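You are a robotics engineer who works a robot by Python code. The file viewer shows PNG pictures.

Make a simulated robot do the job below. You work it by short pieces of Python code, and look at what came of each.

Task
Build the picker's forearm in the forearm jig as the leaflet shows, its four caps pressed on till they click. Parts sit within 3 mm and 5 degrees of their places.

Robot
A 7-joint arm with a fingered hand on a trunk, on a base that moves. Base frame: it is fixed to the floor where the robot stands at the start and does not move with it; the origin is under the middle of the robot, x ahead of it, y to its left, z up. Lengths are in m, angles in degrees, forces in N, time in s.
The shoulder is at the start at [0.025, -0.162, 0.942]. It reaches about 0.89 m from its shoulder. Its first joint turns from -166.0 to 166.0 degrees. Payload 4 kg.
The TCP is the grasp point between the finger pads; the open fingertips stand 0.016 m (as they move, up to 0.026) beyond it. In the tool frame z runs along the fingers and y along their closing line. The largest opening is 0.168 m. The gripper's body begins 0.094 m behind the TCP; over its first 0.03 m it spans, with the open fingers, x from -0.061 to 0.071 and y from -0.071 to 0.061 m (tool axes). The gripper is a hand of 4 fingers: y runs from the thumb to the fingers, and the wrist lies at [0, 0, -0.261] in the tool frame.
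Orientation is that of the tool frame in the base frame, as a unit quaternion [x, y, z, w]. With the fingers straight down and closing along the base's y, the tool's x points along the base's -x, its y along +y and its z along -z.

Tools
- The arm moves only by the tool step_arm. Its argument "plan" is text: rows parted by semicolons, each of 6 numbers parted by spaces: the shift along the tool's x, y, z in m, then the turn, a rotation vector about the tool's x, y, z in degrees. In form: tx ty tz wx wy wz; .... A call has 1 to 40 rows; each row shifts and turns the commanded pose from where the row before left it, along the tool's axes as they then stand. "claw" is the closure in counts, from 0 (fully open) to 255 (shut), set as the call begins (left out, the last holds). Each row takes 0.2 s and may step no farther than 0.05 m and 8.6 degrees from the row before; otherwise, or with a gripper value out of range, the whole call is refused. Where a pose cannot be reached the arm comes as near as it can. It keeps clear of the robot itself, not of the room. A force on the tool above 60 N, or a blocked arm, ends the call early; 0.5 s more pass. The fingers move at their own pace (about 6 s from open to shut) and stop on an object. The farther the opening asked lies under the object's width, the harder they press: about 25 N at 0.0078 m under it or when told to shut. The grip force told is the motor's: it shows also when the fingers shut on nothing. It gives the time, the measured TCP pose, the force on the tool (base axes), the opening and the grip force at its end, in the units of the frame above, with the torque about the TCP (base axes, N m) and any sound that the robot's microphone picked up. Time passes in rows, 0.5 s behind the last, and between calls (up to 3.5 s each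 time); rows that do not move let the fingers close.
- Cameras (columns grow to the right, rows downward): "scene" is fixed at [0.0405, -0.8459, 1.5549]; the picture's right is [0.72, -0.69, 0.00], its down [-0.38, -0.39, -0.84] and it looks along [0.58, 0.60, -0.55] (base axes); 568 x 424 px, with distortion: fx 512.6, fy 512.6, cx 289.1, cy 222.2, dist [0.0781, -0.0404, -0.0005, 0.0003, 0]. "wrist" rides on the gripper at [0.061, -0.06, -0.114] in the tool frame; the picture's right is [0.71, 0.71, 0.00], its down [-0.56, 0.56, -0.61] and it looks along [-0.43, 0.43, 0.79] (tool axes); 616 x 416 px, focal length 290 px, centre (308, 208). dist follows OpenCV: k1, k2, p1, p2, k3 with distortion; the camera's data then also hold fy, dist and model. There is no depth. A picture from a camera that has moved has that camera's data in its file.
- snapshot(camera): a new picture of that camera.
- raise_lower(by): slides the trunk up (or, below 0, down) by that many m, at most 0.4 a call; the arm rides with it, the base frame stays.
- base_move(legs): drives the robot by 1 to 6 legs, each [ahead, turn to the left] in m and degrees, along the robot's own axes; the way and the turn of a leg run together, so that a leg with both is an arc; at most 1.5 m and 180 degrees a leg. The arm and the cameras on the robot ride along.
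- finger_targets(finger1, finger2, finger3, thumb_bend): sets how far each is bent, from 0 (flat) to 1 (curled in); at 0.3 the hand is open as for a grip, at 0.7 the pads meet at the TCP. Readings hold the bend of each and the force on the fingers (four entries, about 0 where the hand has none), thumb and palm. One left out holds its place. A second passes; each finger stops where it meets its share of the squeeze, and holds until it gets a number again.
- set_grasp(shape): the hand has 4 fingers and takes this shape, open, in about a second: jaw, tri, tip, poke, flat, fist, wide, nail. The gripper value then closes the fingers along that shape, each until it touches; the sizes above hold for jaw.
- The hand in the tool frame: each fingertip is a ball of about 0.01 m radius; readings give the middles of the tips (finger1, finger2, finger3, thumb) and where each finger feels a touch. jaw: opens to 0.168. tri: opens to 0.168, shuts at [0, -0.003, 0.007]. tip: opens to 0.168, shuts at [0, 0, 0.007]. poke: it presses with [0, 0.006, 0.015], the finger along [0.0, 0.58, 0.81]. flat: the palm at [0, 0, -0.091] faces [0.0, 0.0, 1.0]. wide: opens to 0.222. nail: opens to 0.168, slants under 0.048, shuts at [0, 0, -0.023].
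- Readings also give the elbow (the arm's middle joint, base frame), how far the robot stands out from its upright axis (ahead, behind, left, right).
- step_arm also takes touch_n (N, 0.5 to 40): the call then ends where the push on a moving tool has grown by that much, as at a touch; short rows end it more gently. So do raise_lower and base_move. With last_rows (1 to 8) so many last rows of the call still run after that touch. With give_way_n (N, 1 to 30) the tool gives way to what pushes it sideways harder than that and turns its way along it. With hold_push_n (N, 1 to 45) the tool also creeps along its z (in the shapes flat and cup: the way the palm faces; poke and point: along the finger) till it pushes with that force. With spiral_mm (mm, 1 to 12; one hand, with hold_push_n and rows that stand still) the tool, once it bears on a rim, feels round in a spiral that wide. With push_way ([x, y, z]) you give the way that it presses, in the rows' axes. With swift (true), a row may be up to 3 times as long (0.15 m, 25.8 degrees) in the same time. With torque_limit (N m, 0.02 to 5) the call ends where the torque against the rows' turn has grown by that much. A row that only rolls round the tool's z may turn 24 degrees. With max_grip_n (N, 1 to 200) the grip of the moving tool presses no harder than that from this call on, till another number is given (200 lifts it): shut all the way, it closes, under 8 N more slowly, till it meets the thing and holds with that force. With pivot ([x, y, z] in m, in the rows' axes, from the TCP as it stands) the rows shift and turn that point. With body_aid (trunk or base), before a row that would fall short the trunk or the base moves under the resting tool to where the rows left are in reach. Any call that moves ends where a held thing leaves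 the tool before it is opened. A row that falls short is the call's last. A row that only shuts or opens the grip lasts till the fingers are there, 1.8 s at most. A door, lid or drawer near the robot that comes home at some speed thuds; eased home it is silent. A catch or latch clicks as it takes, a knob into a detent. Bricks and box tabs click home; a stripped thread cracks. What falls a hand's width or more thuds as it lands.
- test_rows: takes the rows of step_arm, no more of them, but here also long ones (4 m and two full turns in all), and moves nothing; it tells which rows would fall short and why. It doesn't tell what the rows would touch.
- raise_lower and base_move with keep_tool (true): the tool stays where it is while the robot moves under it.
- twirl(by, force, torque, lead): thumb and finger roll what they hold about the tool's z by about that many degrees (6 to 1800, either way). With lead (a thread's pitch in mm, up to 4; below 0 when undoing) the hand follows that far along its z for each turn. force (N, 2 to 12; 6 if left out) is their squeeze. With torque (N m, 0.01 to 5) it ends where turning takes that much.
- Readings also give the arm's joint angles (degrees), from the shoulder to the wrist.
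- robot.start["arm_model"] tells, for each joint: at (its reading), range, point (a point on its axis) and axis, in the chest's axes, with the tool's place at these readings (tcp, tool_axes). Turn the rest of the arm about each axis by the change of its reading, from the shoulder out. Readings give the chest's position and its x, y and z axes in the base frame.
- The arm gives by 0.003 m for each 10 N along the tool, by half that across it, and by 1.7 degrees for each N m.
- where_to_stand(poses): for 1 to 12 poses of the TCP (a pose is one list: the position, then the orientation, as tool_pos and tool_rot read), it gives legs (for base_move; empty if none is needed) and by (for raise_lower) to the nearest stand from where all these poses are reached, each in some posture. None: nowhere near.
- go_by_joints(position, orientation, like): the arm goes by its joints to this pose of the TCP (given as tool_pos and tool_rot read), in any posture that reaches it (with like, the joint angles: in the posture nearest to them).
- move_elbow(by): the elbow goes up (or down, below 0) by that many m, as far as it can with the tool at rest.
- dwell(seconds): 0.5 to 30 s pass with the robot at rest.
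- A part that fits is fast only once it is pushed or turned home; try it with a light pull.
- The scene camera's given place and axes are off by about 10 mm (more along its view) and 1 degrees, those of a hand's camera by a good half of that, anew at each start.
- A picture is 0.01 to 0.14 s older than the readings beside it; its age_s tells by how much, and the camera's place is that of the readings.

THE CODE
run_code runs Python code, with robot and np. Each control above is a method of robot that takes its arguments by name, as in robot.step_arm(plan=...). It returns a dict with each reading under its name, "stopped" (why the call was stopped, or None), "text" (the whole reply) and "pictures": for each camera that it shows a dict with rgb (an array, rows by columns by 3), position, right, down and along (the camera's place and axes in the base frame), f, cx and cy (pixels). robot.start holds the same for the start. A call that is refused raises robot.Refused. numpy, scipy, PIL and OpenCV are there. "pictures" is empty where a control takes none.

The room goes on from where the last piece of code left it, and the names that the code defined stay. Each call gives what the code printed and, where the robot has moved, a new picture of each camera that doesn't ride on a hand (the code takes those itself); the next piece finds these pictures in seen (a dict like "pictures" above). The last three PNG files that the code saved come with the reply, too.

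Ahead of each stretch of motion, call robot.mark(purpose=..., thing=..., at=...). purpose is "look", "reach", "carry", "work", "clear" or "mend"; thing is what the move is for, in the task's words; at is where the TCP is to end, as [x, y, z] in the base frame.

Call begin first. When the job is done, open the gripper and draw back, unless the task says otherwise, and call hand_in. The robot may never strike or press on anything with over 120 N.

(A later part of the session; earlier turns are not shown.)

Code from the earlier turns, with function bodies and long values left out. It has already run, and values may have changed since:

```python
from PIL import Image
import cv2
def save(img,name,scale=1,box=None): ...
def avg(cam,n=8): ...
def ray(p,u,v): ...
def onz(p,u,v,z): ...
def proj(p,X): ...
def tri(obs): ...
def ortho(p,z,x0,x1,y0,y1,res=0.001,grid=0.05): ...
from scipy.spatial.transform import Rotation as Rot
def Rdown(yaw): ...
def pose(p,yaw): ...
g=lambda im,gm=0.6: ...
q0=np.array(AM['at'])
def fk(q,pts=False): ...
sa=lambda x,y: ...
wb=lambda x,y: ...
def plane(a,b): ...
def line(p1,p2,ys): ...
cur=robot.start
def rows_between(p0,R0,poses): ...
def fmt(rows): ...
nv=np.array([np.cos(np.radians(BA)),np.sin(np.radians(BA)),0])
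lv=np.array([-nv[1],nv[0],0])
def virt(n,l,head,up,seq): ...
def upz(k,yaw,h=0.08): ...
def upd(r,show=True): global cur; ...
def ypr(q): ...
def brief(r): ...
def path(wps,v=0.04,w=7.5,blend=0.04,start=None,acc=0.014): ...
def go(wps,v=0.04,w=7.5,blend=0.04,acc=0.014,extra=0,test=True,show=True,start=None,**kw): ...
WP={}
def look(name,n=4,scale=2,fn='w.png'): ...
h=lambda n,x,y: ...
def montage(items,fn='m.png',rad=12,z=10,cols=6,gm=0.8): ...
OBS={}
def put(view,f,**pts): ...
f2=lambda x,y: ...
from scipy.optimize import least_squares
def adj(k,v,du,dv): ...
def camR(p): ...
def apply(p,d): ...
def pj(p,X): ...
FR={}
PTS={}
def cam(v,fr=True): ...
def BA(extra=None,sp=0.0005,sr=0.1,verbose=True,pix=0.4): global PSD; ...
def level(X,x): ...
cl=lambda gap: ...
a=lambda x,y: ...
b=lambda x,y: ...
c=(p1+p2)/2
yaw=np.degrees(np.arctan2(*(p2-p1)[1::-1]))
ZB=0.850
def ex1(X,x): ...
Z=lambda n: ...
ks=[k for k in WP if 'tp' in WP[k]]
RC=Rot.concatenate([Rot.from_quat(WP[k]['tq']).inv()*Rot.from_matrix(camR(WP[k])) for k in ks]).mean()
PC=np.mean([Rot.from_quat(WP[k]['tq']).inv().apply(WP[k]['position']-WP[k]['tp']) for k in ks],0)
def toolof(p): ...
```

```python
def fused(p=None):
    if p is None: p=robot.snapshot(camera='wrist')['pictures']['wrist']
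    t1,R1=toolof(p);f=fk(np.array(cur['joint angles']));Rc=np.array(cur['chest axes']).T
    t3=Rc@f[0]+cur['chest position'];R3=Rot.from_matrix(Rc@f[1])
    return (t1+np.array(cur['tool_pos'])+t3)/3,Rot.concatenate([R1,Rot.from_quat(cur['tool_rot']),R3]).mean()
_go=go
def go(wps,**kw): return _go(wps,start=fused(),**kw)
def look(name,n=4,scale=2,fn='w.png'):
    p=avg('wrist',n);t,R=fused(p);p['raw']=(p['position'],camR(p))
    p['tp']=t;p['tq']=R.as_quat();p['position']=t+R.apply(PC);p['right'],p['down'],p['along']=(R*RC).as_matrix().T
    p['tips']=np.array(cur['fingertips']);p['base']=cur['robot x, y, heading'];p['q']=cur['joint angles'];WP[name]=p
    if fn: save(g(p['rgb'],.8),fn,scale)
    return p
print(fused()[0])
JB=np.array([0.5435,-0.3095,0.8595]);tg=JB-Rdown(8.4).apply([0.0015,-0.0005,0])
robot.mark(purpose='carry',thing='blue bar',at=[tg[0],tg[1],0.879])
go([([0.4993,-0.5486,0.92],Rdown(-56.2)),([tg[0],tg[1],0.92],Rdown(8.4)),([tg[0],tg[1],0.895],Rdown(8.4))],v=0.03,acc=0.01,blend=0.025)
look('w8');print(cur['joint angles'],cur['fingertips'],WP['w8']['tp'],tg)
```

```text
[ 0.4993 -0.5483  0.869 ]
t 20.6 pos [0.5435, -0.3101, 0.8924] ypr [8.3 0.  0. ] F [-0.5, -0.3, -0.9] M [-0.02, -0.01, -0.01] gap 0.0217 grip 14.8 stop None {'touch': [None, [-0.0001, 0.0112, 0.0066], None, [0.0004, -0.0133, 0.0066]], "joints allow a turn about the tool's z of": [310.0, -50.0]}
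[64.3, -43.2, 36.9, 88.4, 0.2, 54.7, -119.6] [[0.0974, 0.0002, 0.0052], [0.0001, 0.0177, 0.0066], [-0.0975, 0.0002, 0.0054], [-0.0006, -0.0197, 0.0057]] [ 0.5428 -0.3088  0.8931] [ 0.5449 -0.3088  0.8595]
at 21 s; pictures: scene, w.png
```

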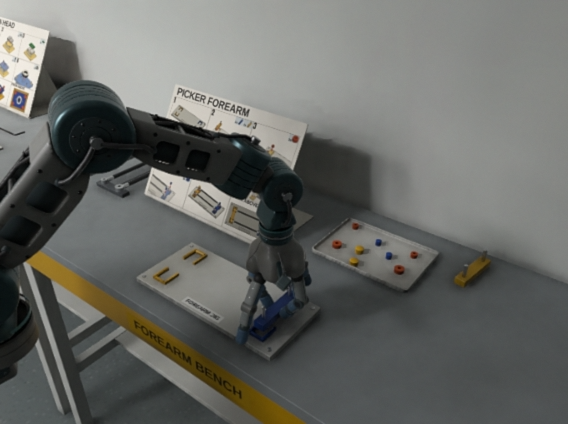

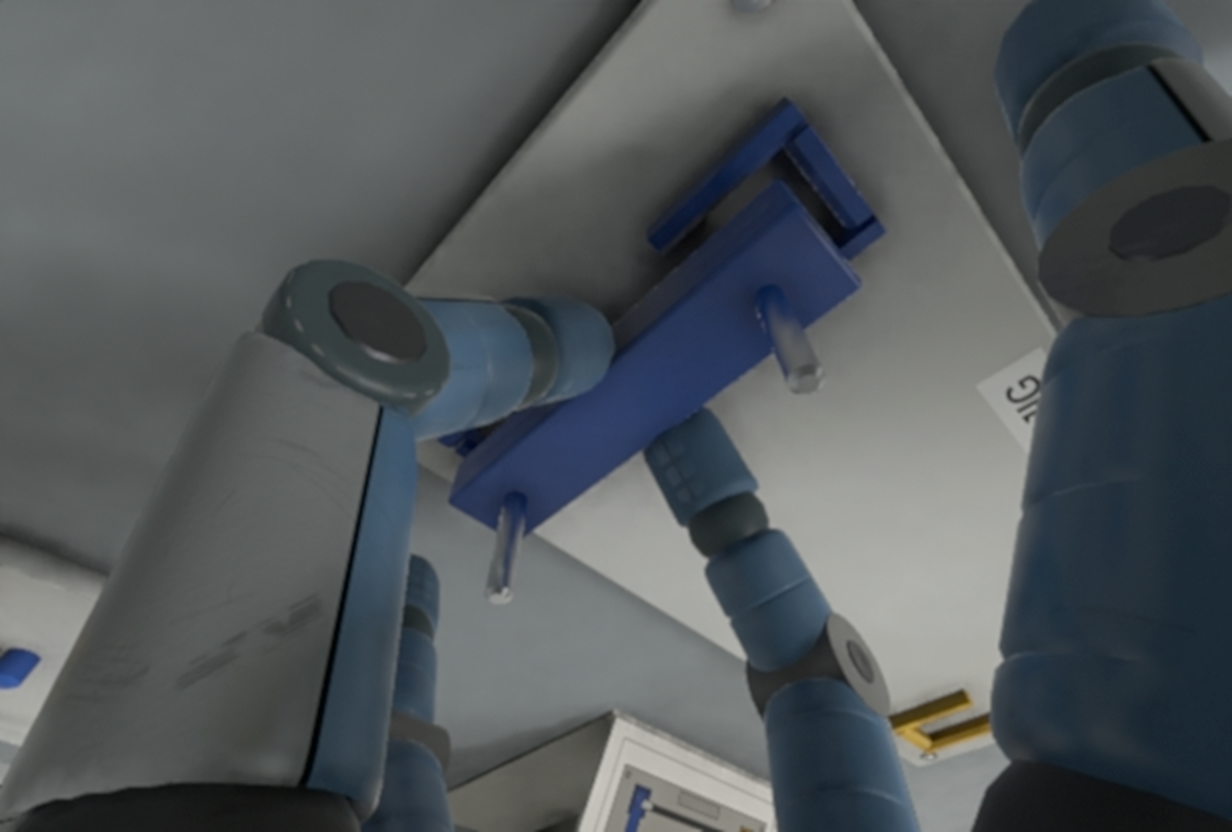

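```python
put('w3',lambda x,y:(470+x/5-.5,15+y/5-.5),u1=(177,198),u2=(163,518),u3=(603,63),u4=(148,998))
put('w8',f2,u1=(786,97),u2=(645,236),u3=(886,231),u4=(438,441),lab1=(976,385),sYf=(929,755),cYf=(920,767))
put('w2',f2,lab1=(845,286),u1=(636,352));put('w1',f2,lab1=(527,471))
BA(ex1)
montage([(k,v,*OBS[(k,v)]) for k,v in OBS if v in('w8',) or k in('u1','u2','u3','u4','lab1')],'c.png',rad=10,z=10)
for k in ['u1','u2','u3','u4','cBn','cBf','cYn','cYf','sBn']:print(k,PTS[k],PSD[k]*1e3)
def overlay(v,segs,fn,box=None,scale=4,gm=.6):
    p=cam(v);box=box or (0,0,p['rgb'].shape[1],p['rgb'].shape[0])
    im=np.array(Image.fromarray(g(p['rgb'],gm)).crop(box).resize((int((box[2]-box[0])*scale),int((box[3]-box[1])*scale)),Image.BICUBIC))
    for pts,col in segs:
        uv=(pj(p,np.array(pts)).reshape(-1,2)+.5-box[:2])*scale-.5
        cv2.polylines(im,[np.round(uv*16).astype(np.int32)],False,col,1,cv2.LINE_AA,4)
    save(im,fn)
def rect(c,L,W,yaw,z):
    R=Rot.from_euler('z',yaw,degrees=True);return [np.r_[c[:2],z]+R.apply([a*L/2,b*W/2,0]) for a,b in[(1,1),(1,-1),(-1,-1),(-1,1),(1,1)]]
# bar pose in the camera from w6/w7 (unchanged in w8)
c6,c8=cam('w6'),cam('w8')
tr=lambda X:camR(c8)@(camR(c6).T@(X-[0,0,0.0005]-c6['position']))+c8['position']
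q1,q2=tr(PTS['bq1']),tr(PTS['bq2']);print(pj(c8,q1)*2+1,pj(c8,q2)*2+1)
q1=onz(c8,*f2(805,378),q1[2]);q2=onz(c8,*f2(499,594),q2[2]);bc=(q1+q2)/2;by=np.degrees(np.arctan2(*(q2-q1)[1::-1]));print(bc,by)
u=PTS;d=u['u4']-u['u1'];jy=np.degrees(np.arctan2(d[1],d[0]));print(jy,np.linalg.norm(d),(u['u3']+u['u4'])/2)
JB=np.r_[((u['u3']+u['u4'])/2)[:2],0.8595]
overlay('w8',[(rect(bc,.11,.024,by,bc[2]-.0295),(255,255,0)),(rect(bc,.11,.024,by,bc[2]-.0435),(255,255,0)),(rect(bc,.11,.024,by,.8595),(0,255,0)),(rect(JB,.121,.035,8.4,.8595),(255,0,0))],'a.png',(200,30,460,310))
```

```text
S rms 0.24 {} 
w0 rms 0.28 {} [ 0.02 -0.12 -0.3   0.05  0.01  0.  ]
w1 rms 0.26 {} [-0.11  0.19  0.01 -0.03 -0.05 -0.1 ]
w2 rms 0.26 {} [ 0.11 -0.23  0.53  0.06 -0.02  0.06]
w3 rms 0.42 {'u4': [-0.4, 1.6]} [-0.05  0.14 -0.42 -0.03 -0.01  0.06]
w4 rms 0.18 {} [ 0.29  0.16 -0.14 -0.07  0.03 -0.02]
w5 rms 0.15 {} [-0.2   0.22  0.22 -0.01 -0.04  0.05]
w6 rms 0.15 {} [-0.06 -0.44 -0.22  0.03  0.02 -0.06]
w8 rms 0.32 {} [-0.03  0.01  0.46 -0.01  0.06  0.02]
wrist [-3.9033 -2.8293 11.9573] [-0.1399  0.0531  0.2008] sd [0.8152 1.0052 1.1451] [0.1166 0.0993 0.1324]
scene [-6.318  -8.8651  8.0661] [-0.0776  1.0804 -0.319 ]
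u1 [ 0.4827 -0.338   0.8631] [0.6746 0.6303 1.4992]
u2 [ 0.5226 -0.3302  0.8588] [0.8195 0.8009 1.858 ]
u3 [ 0.4774 -0.3022  0.8687] [0.6743 0.7584 1.6288]
u4 [ 0.6176 -0.3113  0.8493] [2.8677 1.9734 3.5393]
cBn [ 0.4686 -0.3708  0.8605] [0.6488 0.7062 1.409 ]
cBf [ 0.6268 -0.3477  0.8605] [1.0057 0.8399 1.4194]
cYn [ 0.4157 -0.0164  0.8604] [1.0537 0.9368 1.4269]
cYf [0.5736 0.0084 0.8606] [1.3005 1.0258 1.4213]
sBn [ 0.4787 -0.3579  0.8617] [0.659  0.6986 1.397 ]
[808.6241 378.1705] [498.8607 593.2158]
[ 0.5437 -0.3099  0.9185] 8.719820962442675
11.183017876745886 0.13819345406185213 [ 0.5475 -0.3068  0.859 ]
at 21 s; pictures: c.png, a.png
```

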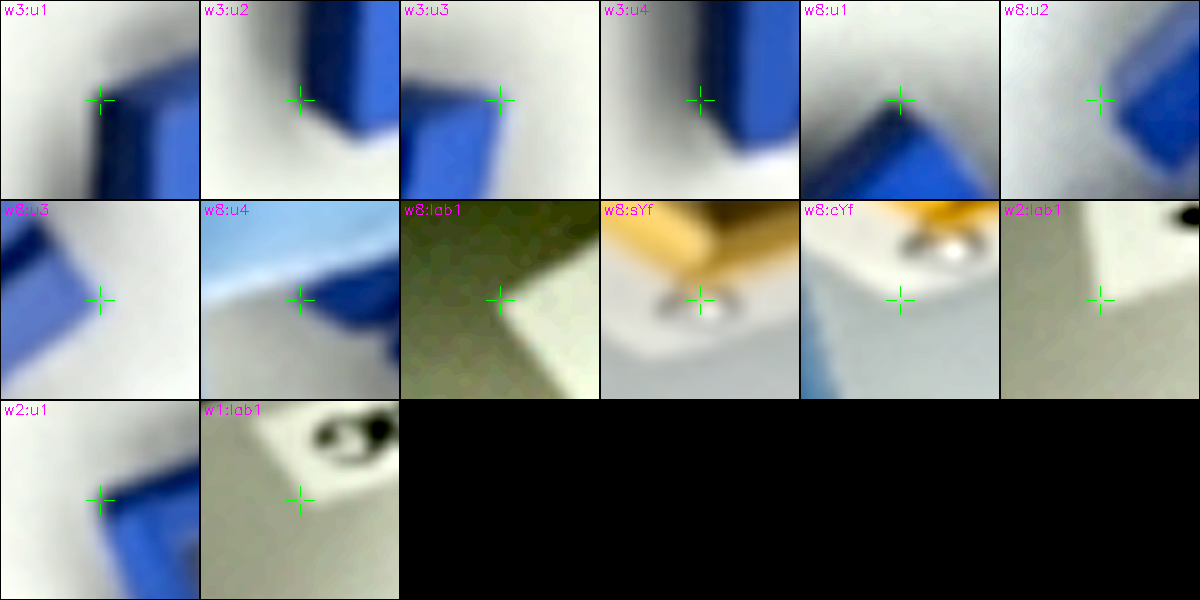

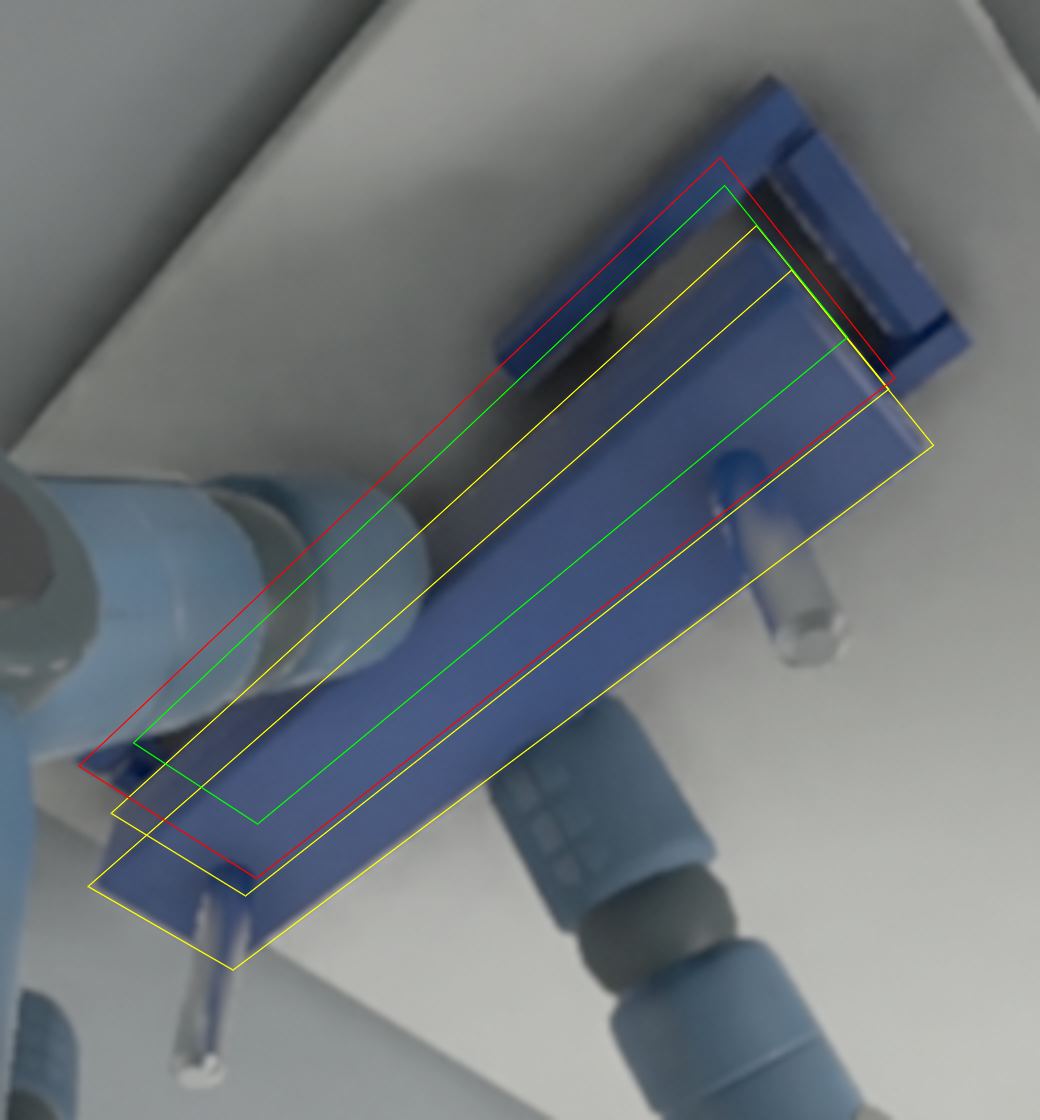

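```python
del OBS[('u4','w8')],OBS[('u4','w3')]
adj('u1','w3',-.7,-.8);adj('u1','w8',-.2,-.6);adj('u2','w8',.2,-1.8);adj('u2','w3',0,.5);adj('u3','w3',.3,-1.5);adj('u1','w2',-.5,-.8);adj('lab1','w2',0,.8);adj('lab1','w1',.4,.8);adj('sYf','w8',0,.8);adj('u3','w8',.5,0);adj('lab1','w8',-.5,0)
adj('bq1','w5',1,.3);adj('bq1','w6',.8,.8);adj('bq2','w6',.8,1);adj('bq2','w5',.3,.8)
def ex2(X,x):
    r=ex1(X,x)
    for k in ['u1','u2','lab1']: r.append((X[k][2]-X['cBn'][2])/.0003)
    return r
BA(ex2)
for k in ['u1','u2','u3','cBn','cBf','cYn','cYf','sBn','bq1','bc2']:print(k,PTS[k],PSD[k]*1e3)
ZJ=PTS['cBn'][2]
c6,c8=cam('w6'),cam('w8')
q1,q2=tr(PTS['bq1']),tr(PTS['bq2']);print(pj(c8,q1)*2+1,pj(c8,q2)*2+1)
q1=onz(c8,*f2(806,379),q1[2]);q2=onz(c8,*f2(500,595),q2[2]);bc=(q1+q2)/2;by=np.degrees(np.arctan2(*(q2-q1)[1::-1]));print(bc,by)
u4=onz(cam('w3'),470+148/5-.5,15+1003/5-.5,ZJ);d=u4-PTS['u1'];print(u4,np.degrees(np.arctan2(d[1],d[0])),np.linalg.norm(d),np.linalg.norm((PTS['u3']-PTS['u1'])[:2]))
JB=np.r_[((PTS['u3']+u4)/2)[:2],ZJ];print(JB)
overlay('w8',[(rect(bc,.108,.024,by,bc[2]-.0295),(255,255,0)),(rect(bc,.108,.024,by,bc[2]-.0435),(255,255,0)),(rect(bc,.108,.024,by,ZJ),(0,255,0)),(rect(JB,.121,.036,8.4,ZJ),(255,0,0))],'a.png',(200,30,460,310))
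overlay('w3',[(rect(JB,.108,.024,8.4,ZJ),(0,255,0)),(rect(JB,.121,.036,8.4,ZJ),(255,0,0))],'b.png',(470,15,610,235))
overlay('w2',[(rect(JB,.108,.024,8.4,ZJ),(0,255,0)),(rect(JB,.121,.036,8.4,ZJ),(255,0,0))],'c.png',(300,150,400,275),7)
```

```text
S rms 0.25 {} 
w0 rms 0.31 {} [ 0.08 -0.15 -0.33  0.03  0.03  0.03]
w1 rms 0.28 {} [-0.17  0.28  0.   -0.02 -0.05 -0.04]
w2 rms 0.24 {} [ 0.13 -0.26  0.43  0.08 -0.04  0.06]
w3 rms 0.20 {} [-0.09  0.01 -0.16 -0.06  0.01 -0.  ]
w4 rms 0.18 {} [ 0.41  0.18 -0.17 -0.07  0.05 -0.05]
w5 rms 0.13 {} [-0.22  0.17  0.36  0.01 -0.03  0.07]
w6 rms 0.12 {} [-0.06 -0.56 -0.2   0.03  0.01 -0.02]
w8 rms 0.18 {} [-0.1   0.24  0.18 -0.01  0.01 -0.03]
wrist [-3.6889 -2.8679 11.6869] [-0.1173 -0.0035  0.1429] sd [0.7843 0.9963 1.1542] [0.1098 0.0979 0.133 ]
scene [-5.2629 -9.0528  9.1675] [-0.1046  1.0061 -0.2841]
u1 [ 0.4824 -0.3378  0.8612] [0.6563 0.6236 1.4185]
u2 [ 0.5216 -0.3316  0.8609] [0.7021 0.6755 1.4325]
u3 [ 0.4768 -0.3011  0.8669] [0.6626 0.7403 1.573 ]
cBn [ 0.4681 -0.371   0.8609] [0.6402 0.6596 1.401 ]
cBf [ 0.6259 -0.3478  0.8609] [0.9888 0.8069 1.4179]
cYn [ 0.4152 -0.0167  0.8608] [1.051  0.8971 1.4248]
cYf [0.5733 0.0079 0.8609] [1.2696 0.968  1.4199]
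sBn [ 0.4783 -0.358   0.8619] [0.6537 0.6629 1.4071]
bq1 [ 0.4758 -0.5158  0.894 ] [0.7294 0.7503 1.2205]
bc2 [ 0.4588 -0.5106  0.8636] [0.697  0.747  1.1632]
[810.4032 379.5395] [499.9855 595.0206]
[ 0.5433 -0.3102  0.9196] 8.840249801224243
[ 0.6046 -0.319   0.8609] 8.75391800454624 0.12370851451589836 0.037126305256061816
[ 0.5407 -0.31    0.8609]
at 21 s; pictures: a.png, b.png, c.png
```

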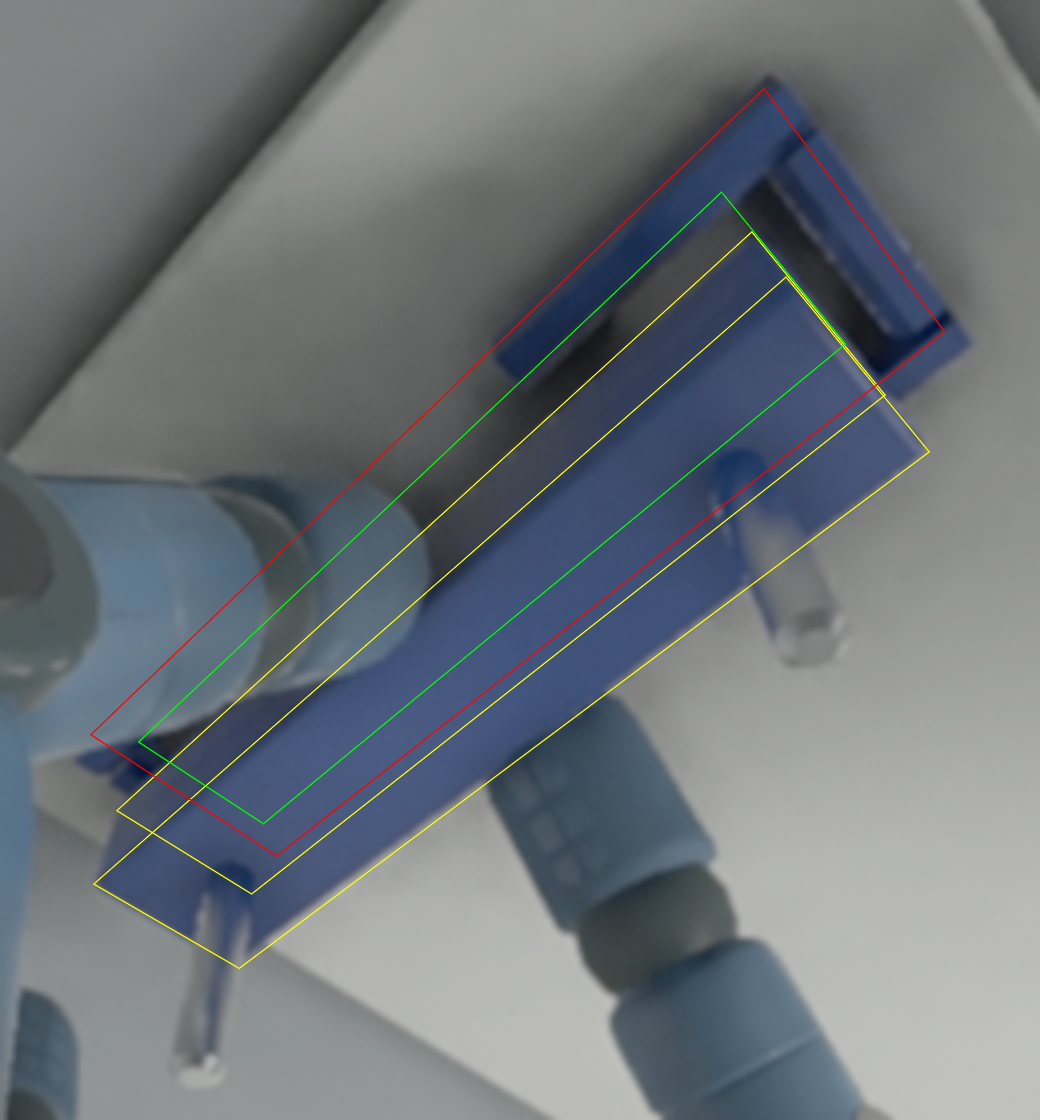

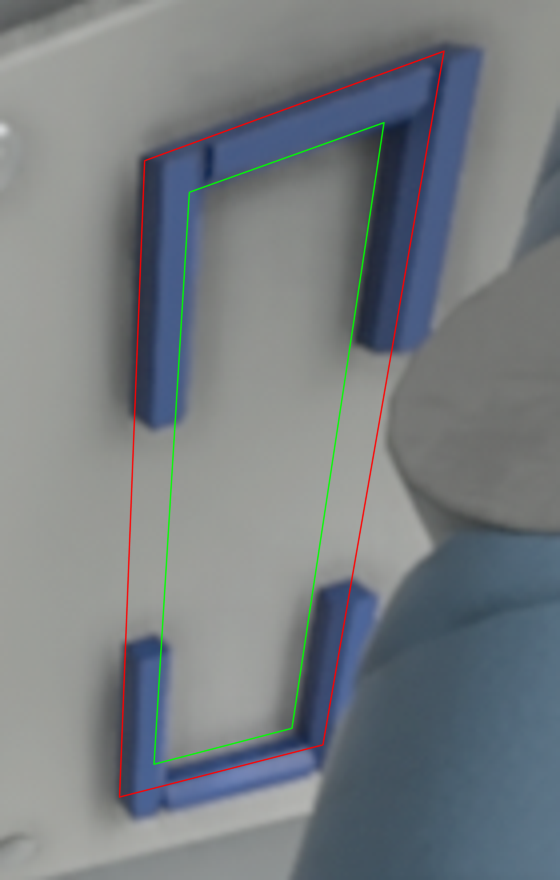

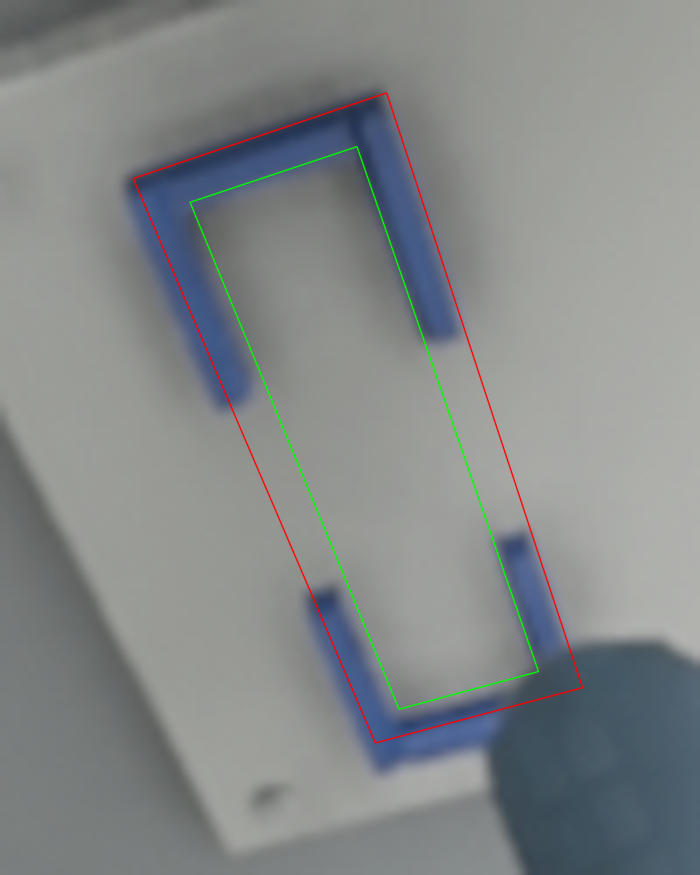

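```python
t,R=fused()
tg=t+[-0.0026,-0.0001,0];Rg=Rot.from_euler('z',-0.25,degrees=True)*R
go([([tg[0],tg[1],0.888],Rg),([tg[0],tg[1],0.876],Rg)],v=0.002,blend=0.002,touch_n=4)
look('w9');print(WP['w9']['tp'],tg)
```

```text
t 22.5 pos [0.5422, -0.3104, 0.8846] ypr [ 8.3 -0.1 -0. ] F [-0.9, -2.1, -1.5] M [-0.04, -0.02, 0.04] gap 0.0218 grip 14.7 stop stopped in row 7: the force on the tool changed by as much as was asked; the commanded pose now lies on the row's line, as far along as the tool got {'touch': [None, [-0.0001, 0.0109, 0.0058], None, [0.0, -0.0132, 0.0054]], "joints allow a turn about the tool's z of": [310.0, -50.0], 'stopped in row 7': "the force on the tool changed by as much as was asked; the commanded pose now lies on the row's line, as far along as the tool got"}
[ 0.5414 -0.3089  0.8844] [ 0.5402 -0.3089  0.8931]
at 22 s; pictures: scene, w.png
```

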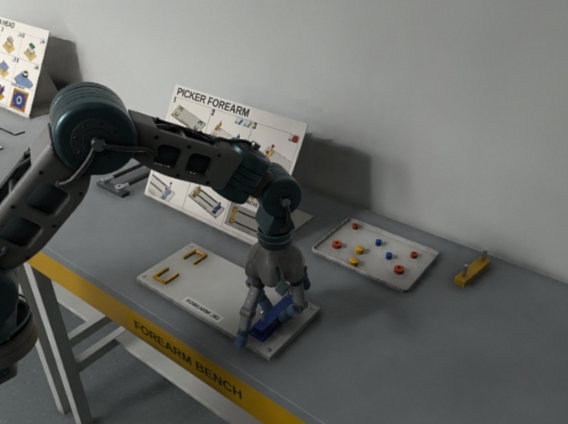

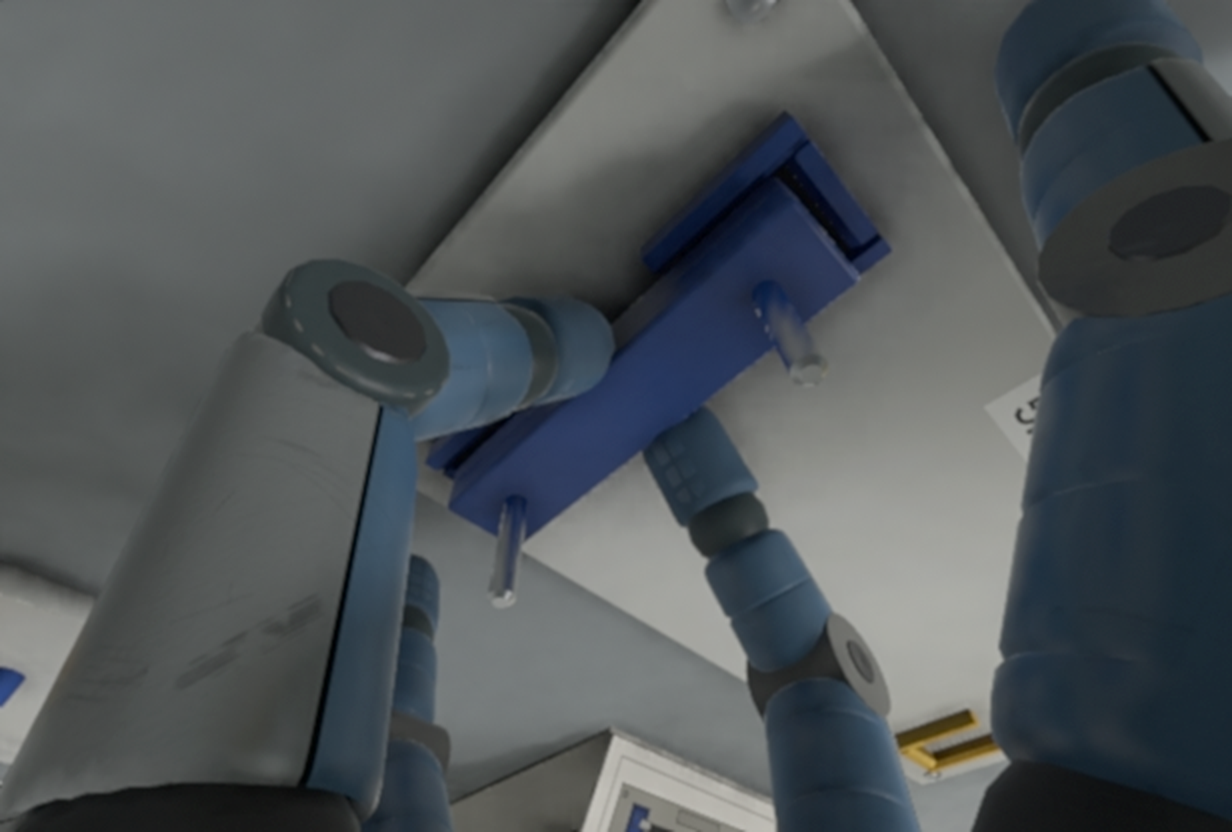

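```python
put('w9',f2,u1=(786,109),u2=(640,255),u3=(892,249),lab1=(983,407),sYf=(934,774),u4=(425,462))
OBS[('u4','w3')]=np.array([470+148/5-.5,15+1003/5-.5])
BA(ex2)
ZJ=PTS['cBn'][2];JB=np.r_[((PTS['u3']+PTS['u4'])/2)[:2],ZJ];print(JB,PTS['u4'])
c9=cam('w9')
# fit bar pose (6 dof) from corners and pin tips
def fitbar(cv,obs,x0,L=.108,W=.024,H=.014,HP=.044):
    M=dict(p1=[-.04,0,HP],p2=[.04,0,HP],c1=[-L/2,-W/2,0],c2=[-L/2,-W/2,H],c3=[-L/2,W/2,H],c4=[L/2,W/2,H],c5=[L/2,-W/2,H],c6=[L/2,-W/2,0])
    def res(x): 
        R=Rot.from_euler('ZYX',x[3:],degrees=True);return np.r_[np.concatenate([pj(cv,x[:3]+R.apply(M[k]))-uv for k,uv in obs.items()]),x[5]*.5]
    s=least_squares(res,x0,x_scale=[.001]*3+[1]*3);return s.x,np.round(s.fun,1)
F=lambda **k:{a:np.array(f2(*b)) for a,b in k.items()}
print(fitbar(cam('w8'),F(p1=(806,379),p2=(500,595),c1=(778,179),c3=(863,285),c5=(447,502)),[.54,-.31,.87,8,0,0]))
xb,e=fitbar(c9,F(p1=(809,372),p2=(503,600),c1=(776,176),c3=(862,278),c5=(447,507)),[.54,-.31,.87,8,0,0]);print(xb,e)
overlay('w9',[(rect(JB,.108,.024,8.6,ZJ),(0,255,0)),(rect(JB,.1235,.037,8.6,ZJ),(255,0,0))],'a.png',(200,30,460,310))
```

```text
S rms 0.25 {} 
w0 rms 0.32 {} [-0.   -0.13 -0.36  0.05  0.   -0.01]
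w1 rms 0.28 {} [-0.13  0.33 -0.02 -0.03 -0.05 -0.08]
w2 rms 0.25 {} [ 0.11 -0.21  0.44  0.05 -0.03  0.05]
w3 rms 0.44 {'u4': [-0.2, 1.5]} [-0.08  0.   -0.36 -0.08 -0.01  0.03]
w4 rms 0.18 {} [ 0.35  0.2  -0.23 -0.08  0.05 -0.04]
w5 rms 0.13 {} [-0.22  0.21  0.33  0.   -0.03  0.06]
w6 rms 0.12 {} [-0.03 -0.47 -0.22  0.03  0.01 -0.02]
w8 rms 0.23 {} [-0.22  0.14  0.14  0.01 -0.02 -0.06]
w9 rms 0.48 {'u2': [-0.5, -1.1]} [ 0.2  -0.14  0.36  0.03  0.07  0.08]
wrist [-4.0259 -2.908  11.8511] [-0.2201  0.0236  0.2748] sd [0.6953 0.9623 1.14  ] [0.1056 0.0958 0.1283]
scene [-6.8104 -8.0964  8.1055] [-0.0157  1.1298 -0.3003]
[ 0.5458 -0.308   0.8615] [ 0.6142 -0.3145  0.8544]
(array([ 0.544 , -0.3098,  0.8752,  8.7463,  0.0406,  0.4963]), array([ 0.8, -0.2, -0.5,  0.2, -1.2, -0.6,  0.2,  1. ,  0.8, -0.6,  0.2]))
[ 0.5418 -0.3098  0.8668  9.2451 -1.1704  0.5189] [ 0.9 -0.3 -0.6 -0.1 -1.7 -0.9  0.5  1.6  0.9 -0.4  0.3]
at 22 s; pictures: a.png
```

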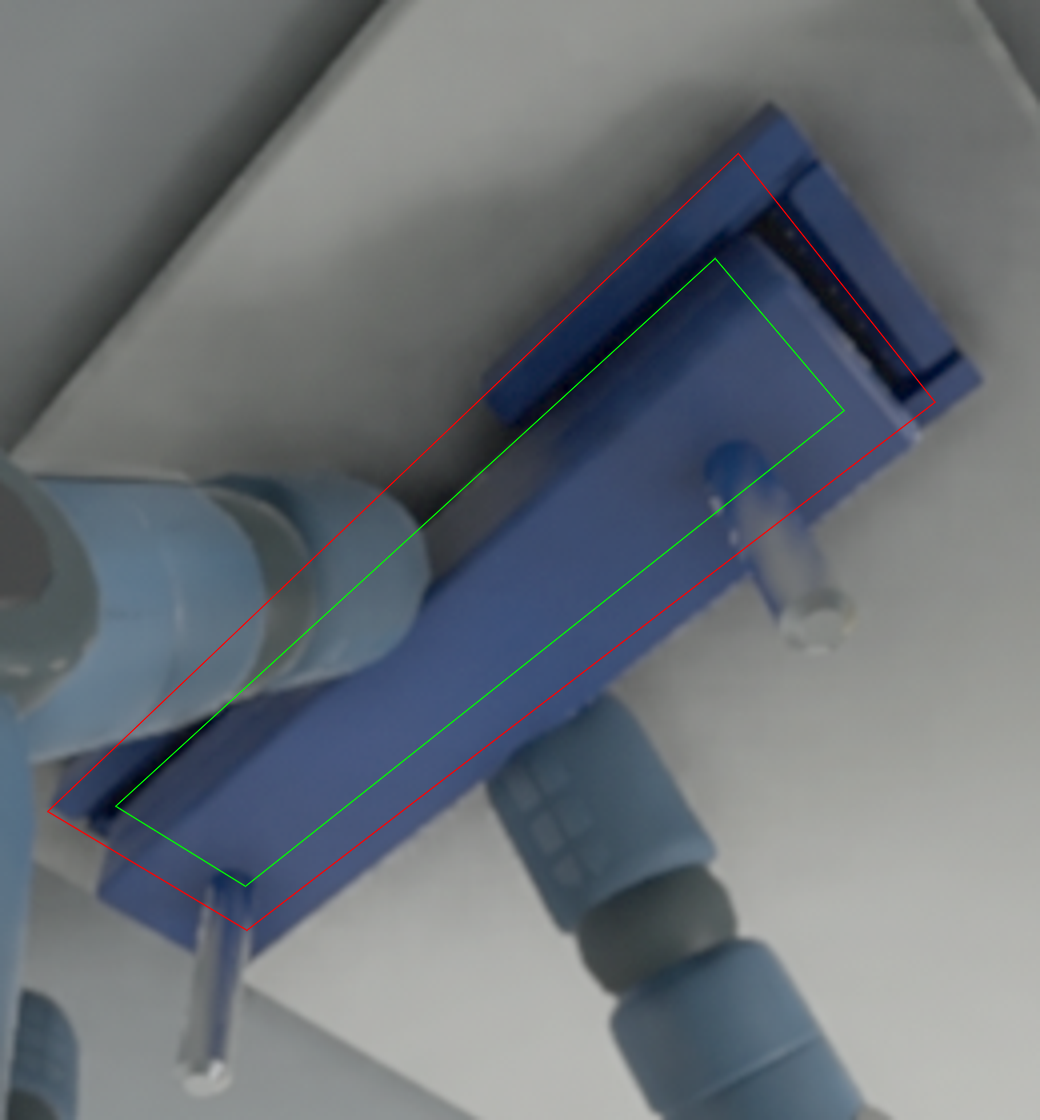

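```python
del OBS[('u4','w9')],OBS[('u4','w3')]
adj('u2','w9',0,-1)
BA(ex2,verbose=False);ZJ=PTS['cBn'][2]
u4=onz(cam('w9'),*f2(425,462),ZJ+.0065);print(u4,(u4+PTS['u3'])/2)
t,R=fused()
tg=t+[-0.0011,-0.0007,0];Rg=Rot.from_euler('z',-0.3,degrees=True)*R
go([(tg,Rg),([tg[0],tg[1],0.876],Rg)],v=0.0012,blend=0.0005,touch_n=6,give_way_n=3)
look('w10');print(WP['w10']['tp'],tg)
```

```text
wrist [-3.586  -2.7375 11.7438] [-0.1164 -0.0165  0.1412] sd [0.693 0.964 1.142] [0.1063 0.0948 0.1299]
scene [-5.124  -9.2229  9.2964] [-0.1114  1.004  -0.2826]
[ 0.6033 -0.3203  0.8674] [ 0.5401 -0.3107  0.867 ]
t 24.4 pos [0.5405, -0.3096, 0.8838] ypr [ 7.8  0.  -0.2] F [-0.6, -1.0, 1.1] M [0.0, -0.03, 0.04] gap 0.0224 grip 14.9 stop stopped in row 8: the force on the tool changed by as much as was asked; the commanded pose now lies on the row's line, as far along as the tool got {'touch': [None, [0.0001, 0.0112, 0.0058], None, [0.0006, -0.0128, 0.0061]], "joints allow a turn about the tool's z of": [310.0, -50.0], 'stopped in row 8': "the force on the tool changed by as much as was asked; the commanded pose now lies on the row's line, as far along as the tool got"}
[ 0.5404 -0.3094  0.8828] [ 0.5403 -0.3096  0.8844]
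at 24 s; pictures: scene, w.png
```

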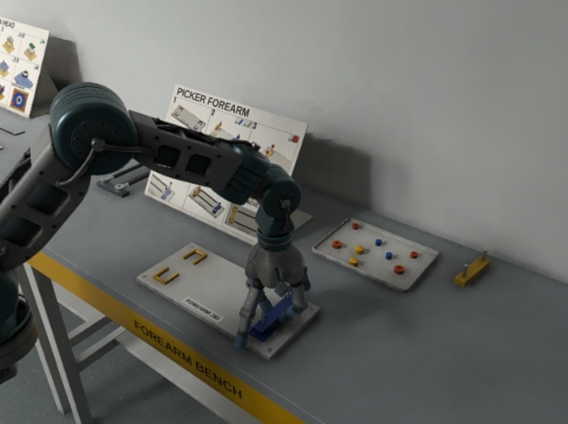

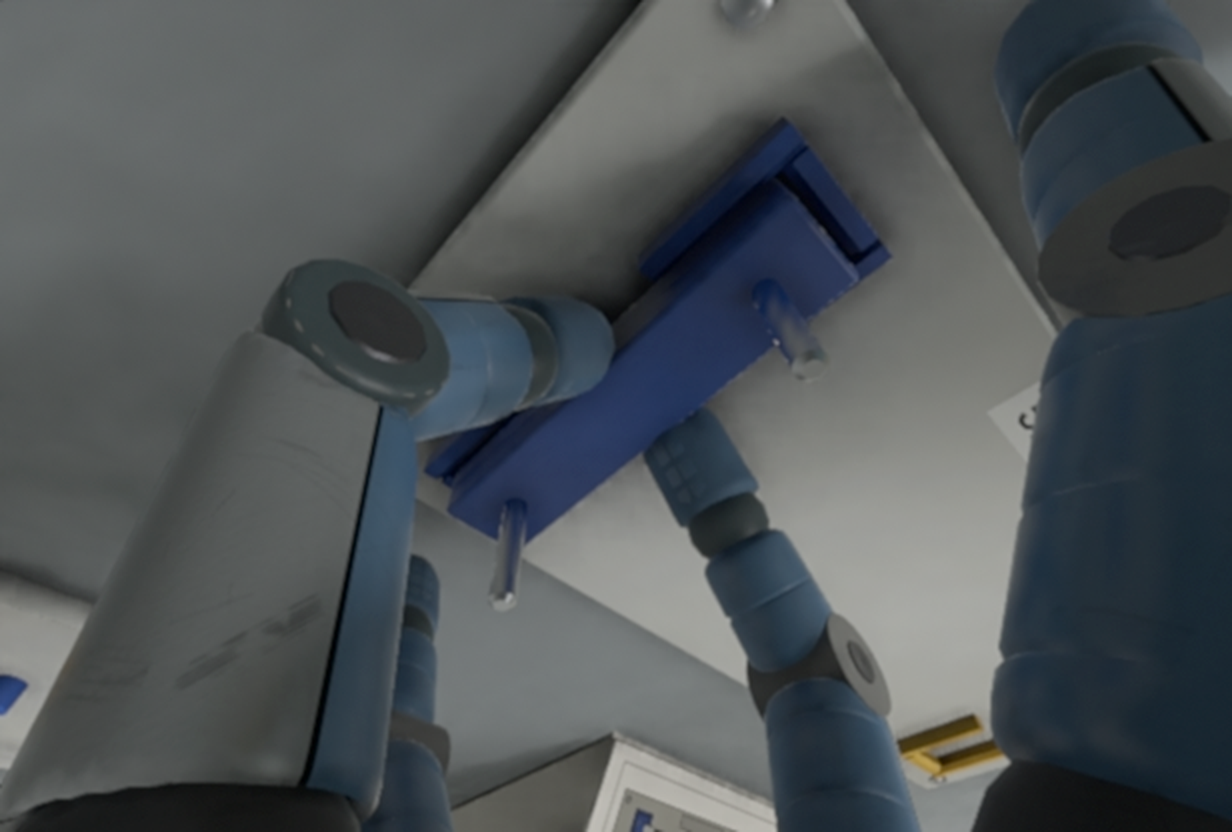

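```python
put('w10',f2,u1=(783,116),u2=(637,262),u3=(892,257),lab1=(985,413),sYf=(938,779))
BA(ex2,verbose=False)
xb,e=fitbar(cam('w10'),F(p1=(810,367),p2=(504,603),c1=(774,177),c3=(862,277),c5=(446,511)),[.54,-.31,.87,8,0,0]);print(xb,e)
u4=onz(cam('w10'),*f2(423,471),ZJ+.0065);JB=(u4+PTS['u3'])/2;print(u4,JB,FR['w10'])
save(g(WP['w10']['rgb'],.45),'a.png',8,(310,50,455,200))
save(g(WP['w10']['rgb'],.45),'b.png',10,(200,190,300,290))
save(g(avg('scene',8)['rgb'],.5),'c.png',12,(230,275,320,355))
```

```text
wrist [-3.5954 -2.7757 11.7644] [-0.1347 -0.0085  0.1589] sd [0.6546 0.9503 1.1371] [0.1044 0.0934 0.1281]
scene [-5.38   -8.8865  9.2501] [-0.0873  1.0216 -0.2851]
[ 0.5408 -0.3102  0.8658  9.0196 -2.3465  0.8786] [ 1.1 -0.2 -0.9 -0.  -1.5 -1.1  0.   1.6  1.2 -0.4  0.4]
[ 0.6034 -0.3203  0.8674] [ 0.5402 -0.3108  0.8671] [ 0.0001 -0.0002  0.0002 -0.0004  0.0007 -0.0001]
at 24 s; pictures: a.png, b.png, c.png
```

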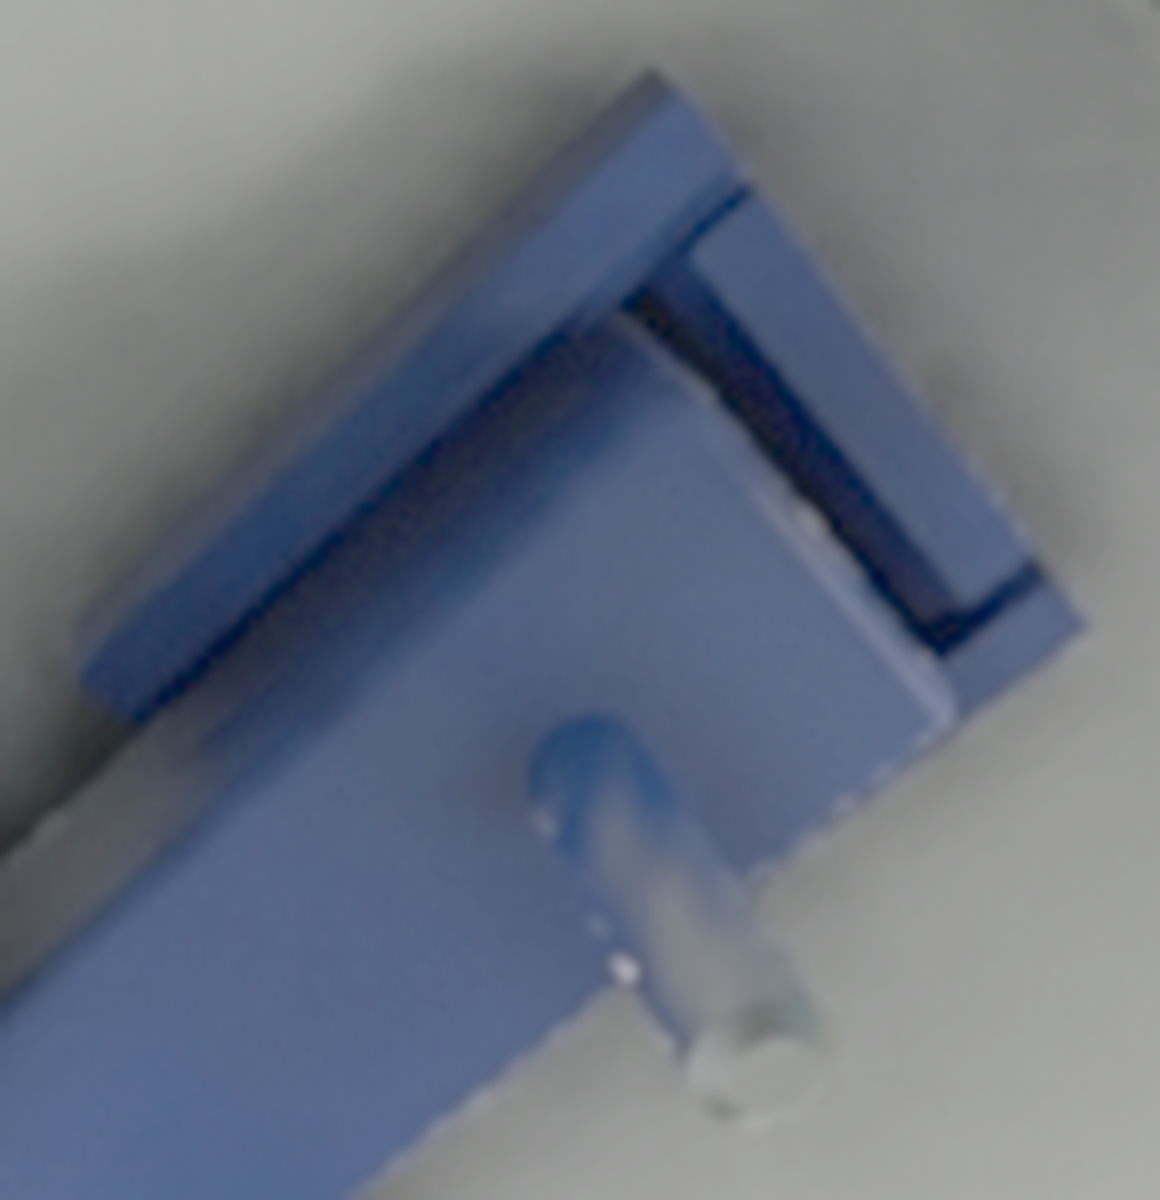

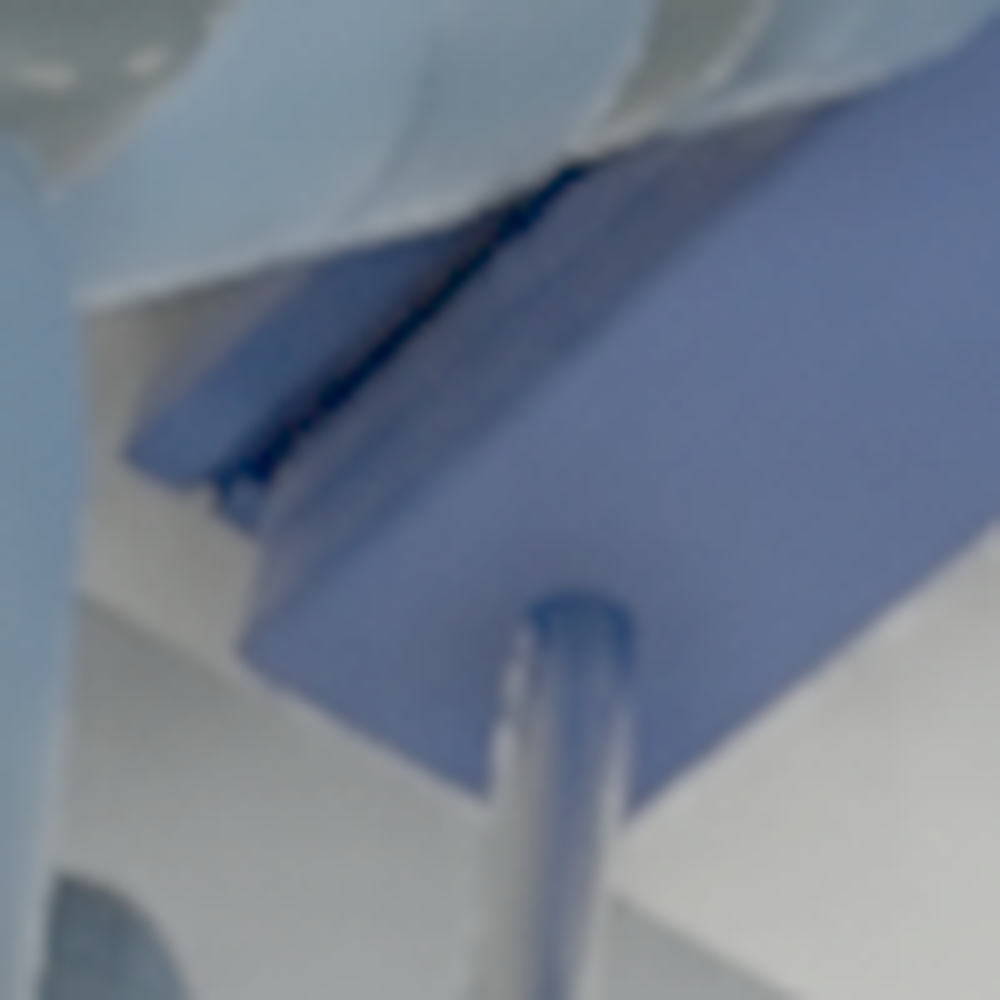

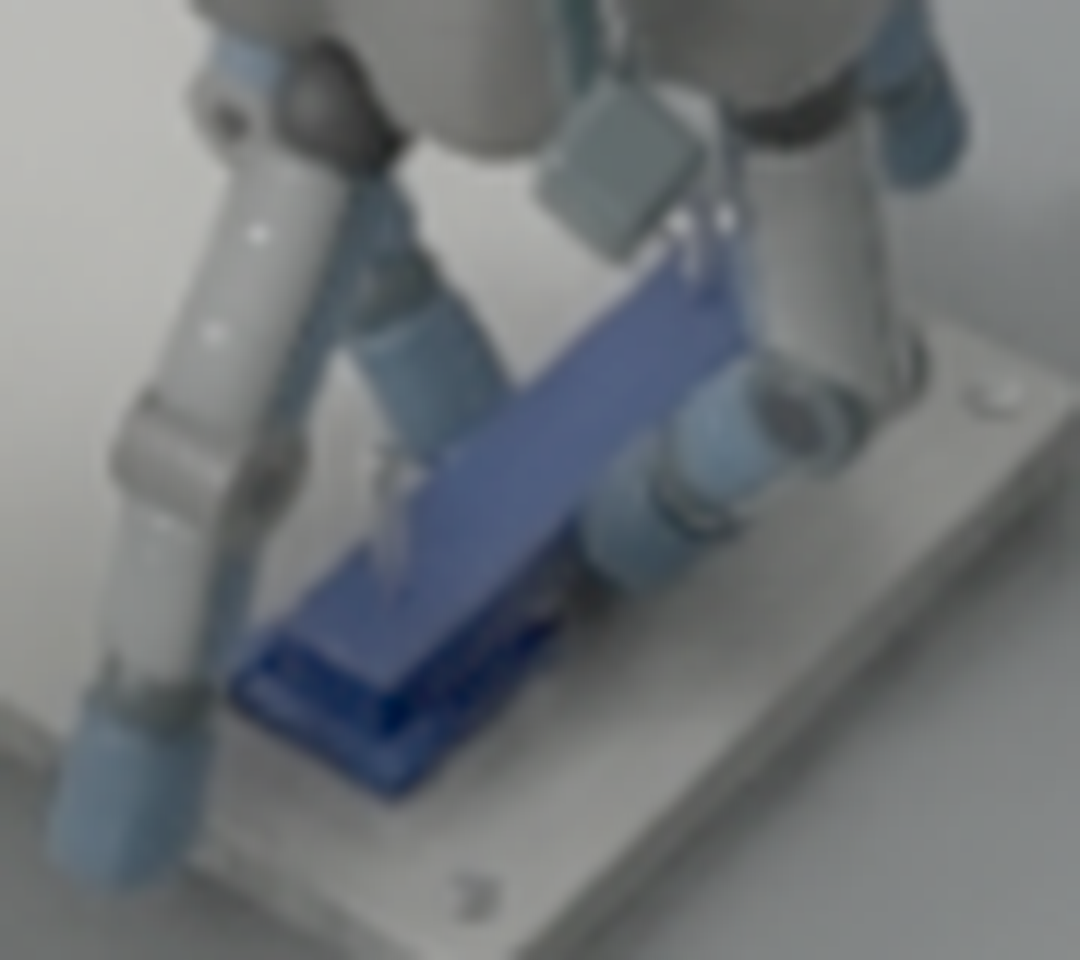

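```python
t,R=fused()
tg=t-0.001*nv-0.001*lv
go([(tg,R),(tg-[0,0,0.002],R)],v=0.001,blend=0.0003,extra=4)
look('w11');print(WP['w11']['tp'],tg)
save(g(WP['w11']['rgb'],.45),'a.png',4,(200,50,460,320))
```

```text
t 26.0 pos [0.5393, -0.3106, 0.8811] ypr [ 7.8  0.  -0.2] F [0.4, 0.3, -1.7] M [0.01, 0.05, -0.06] gap 0.0224 grip 15.2 stop None {'mean force': [-0.3, 0.13, -1.3], 'touch': [None, [0.0, 0.0105, 0.0058], None, [-0.0003, -0.0132, 0.0061]], "joints allow a turn about the tool's z of": [310.0, -50.0]}
[ 0.5394 -0.3099  0.8807] [ 0.5396 -0.3106  0.8828]
at 26 s; pictures: scene, w.png, a.png
```

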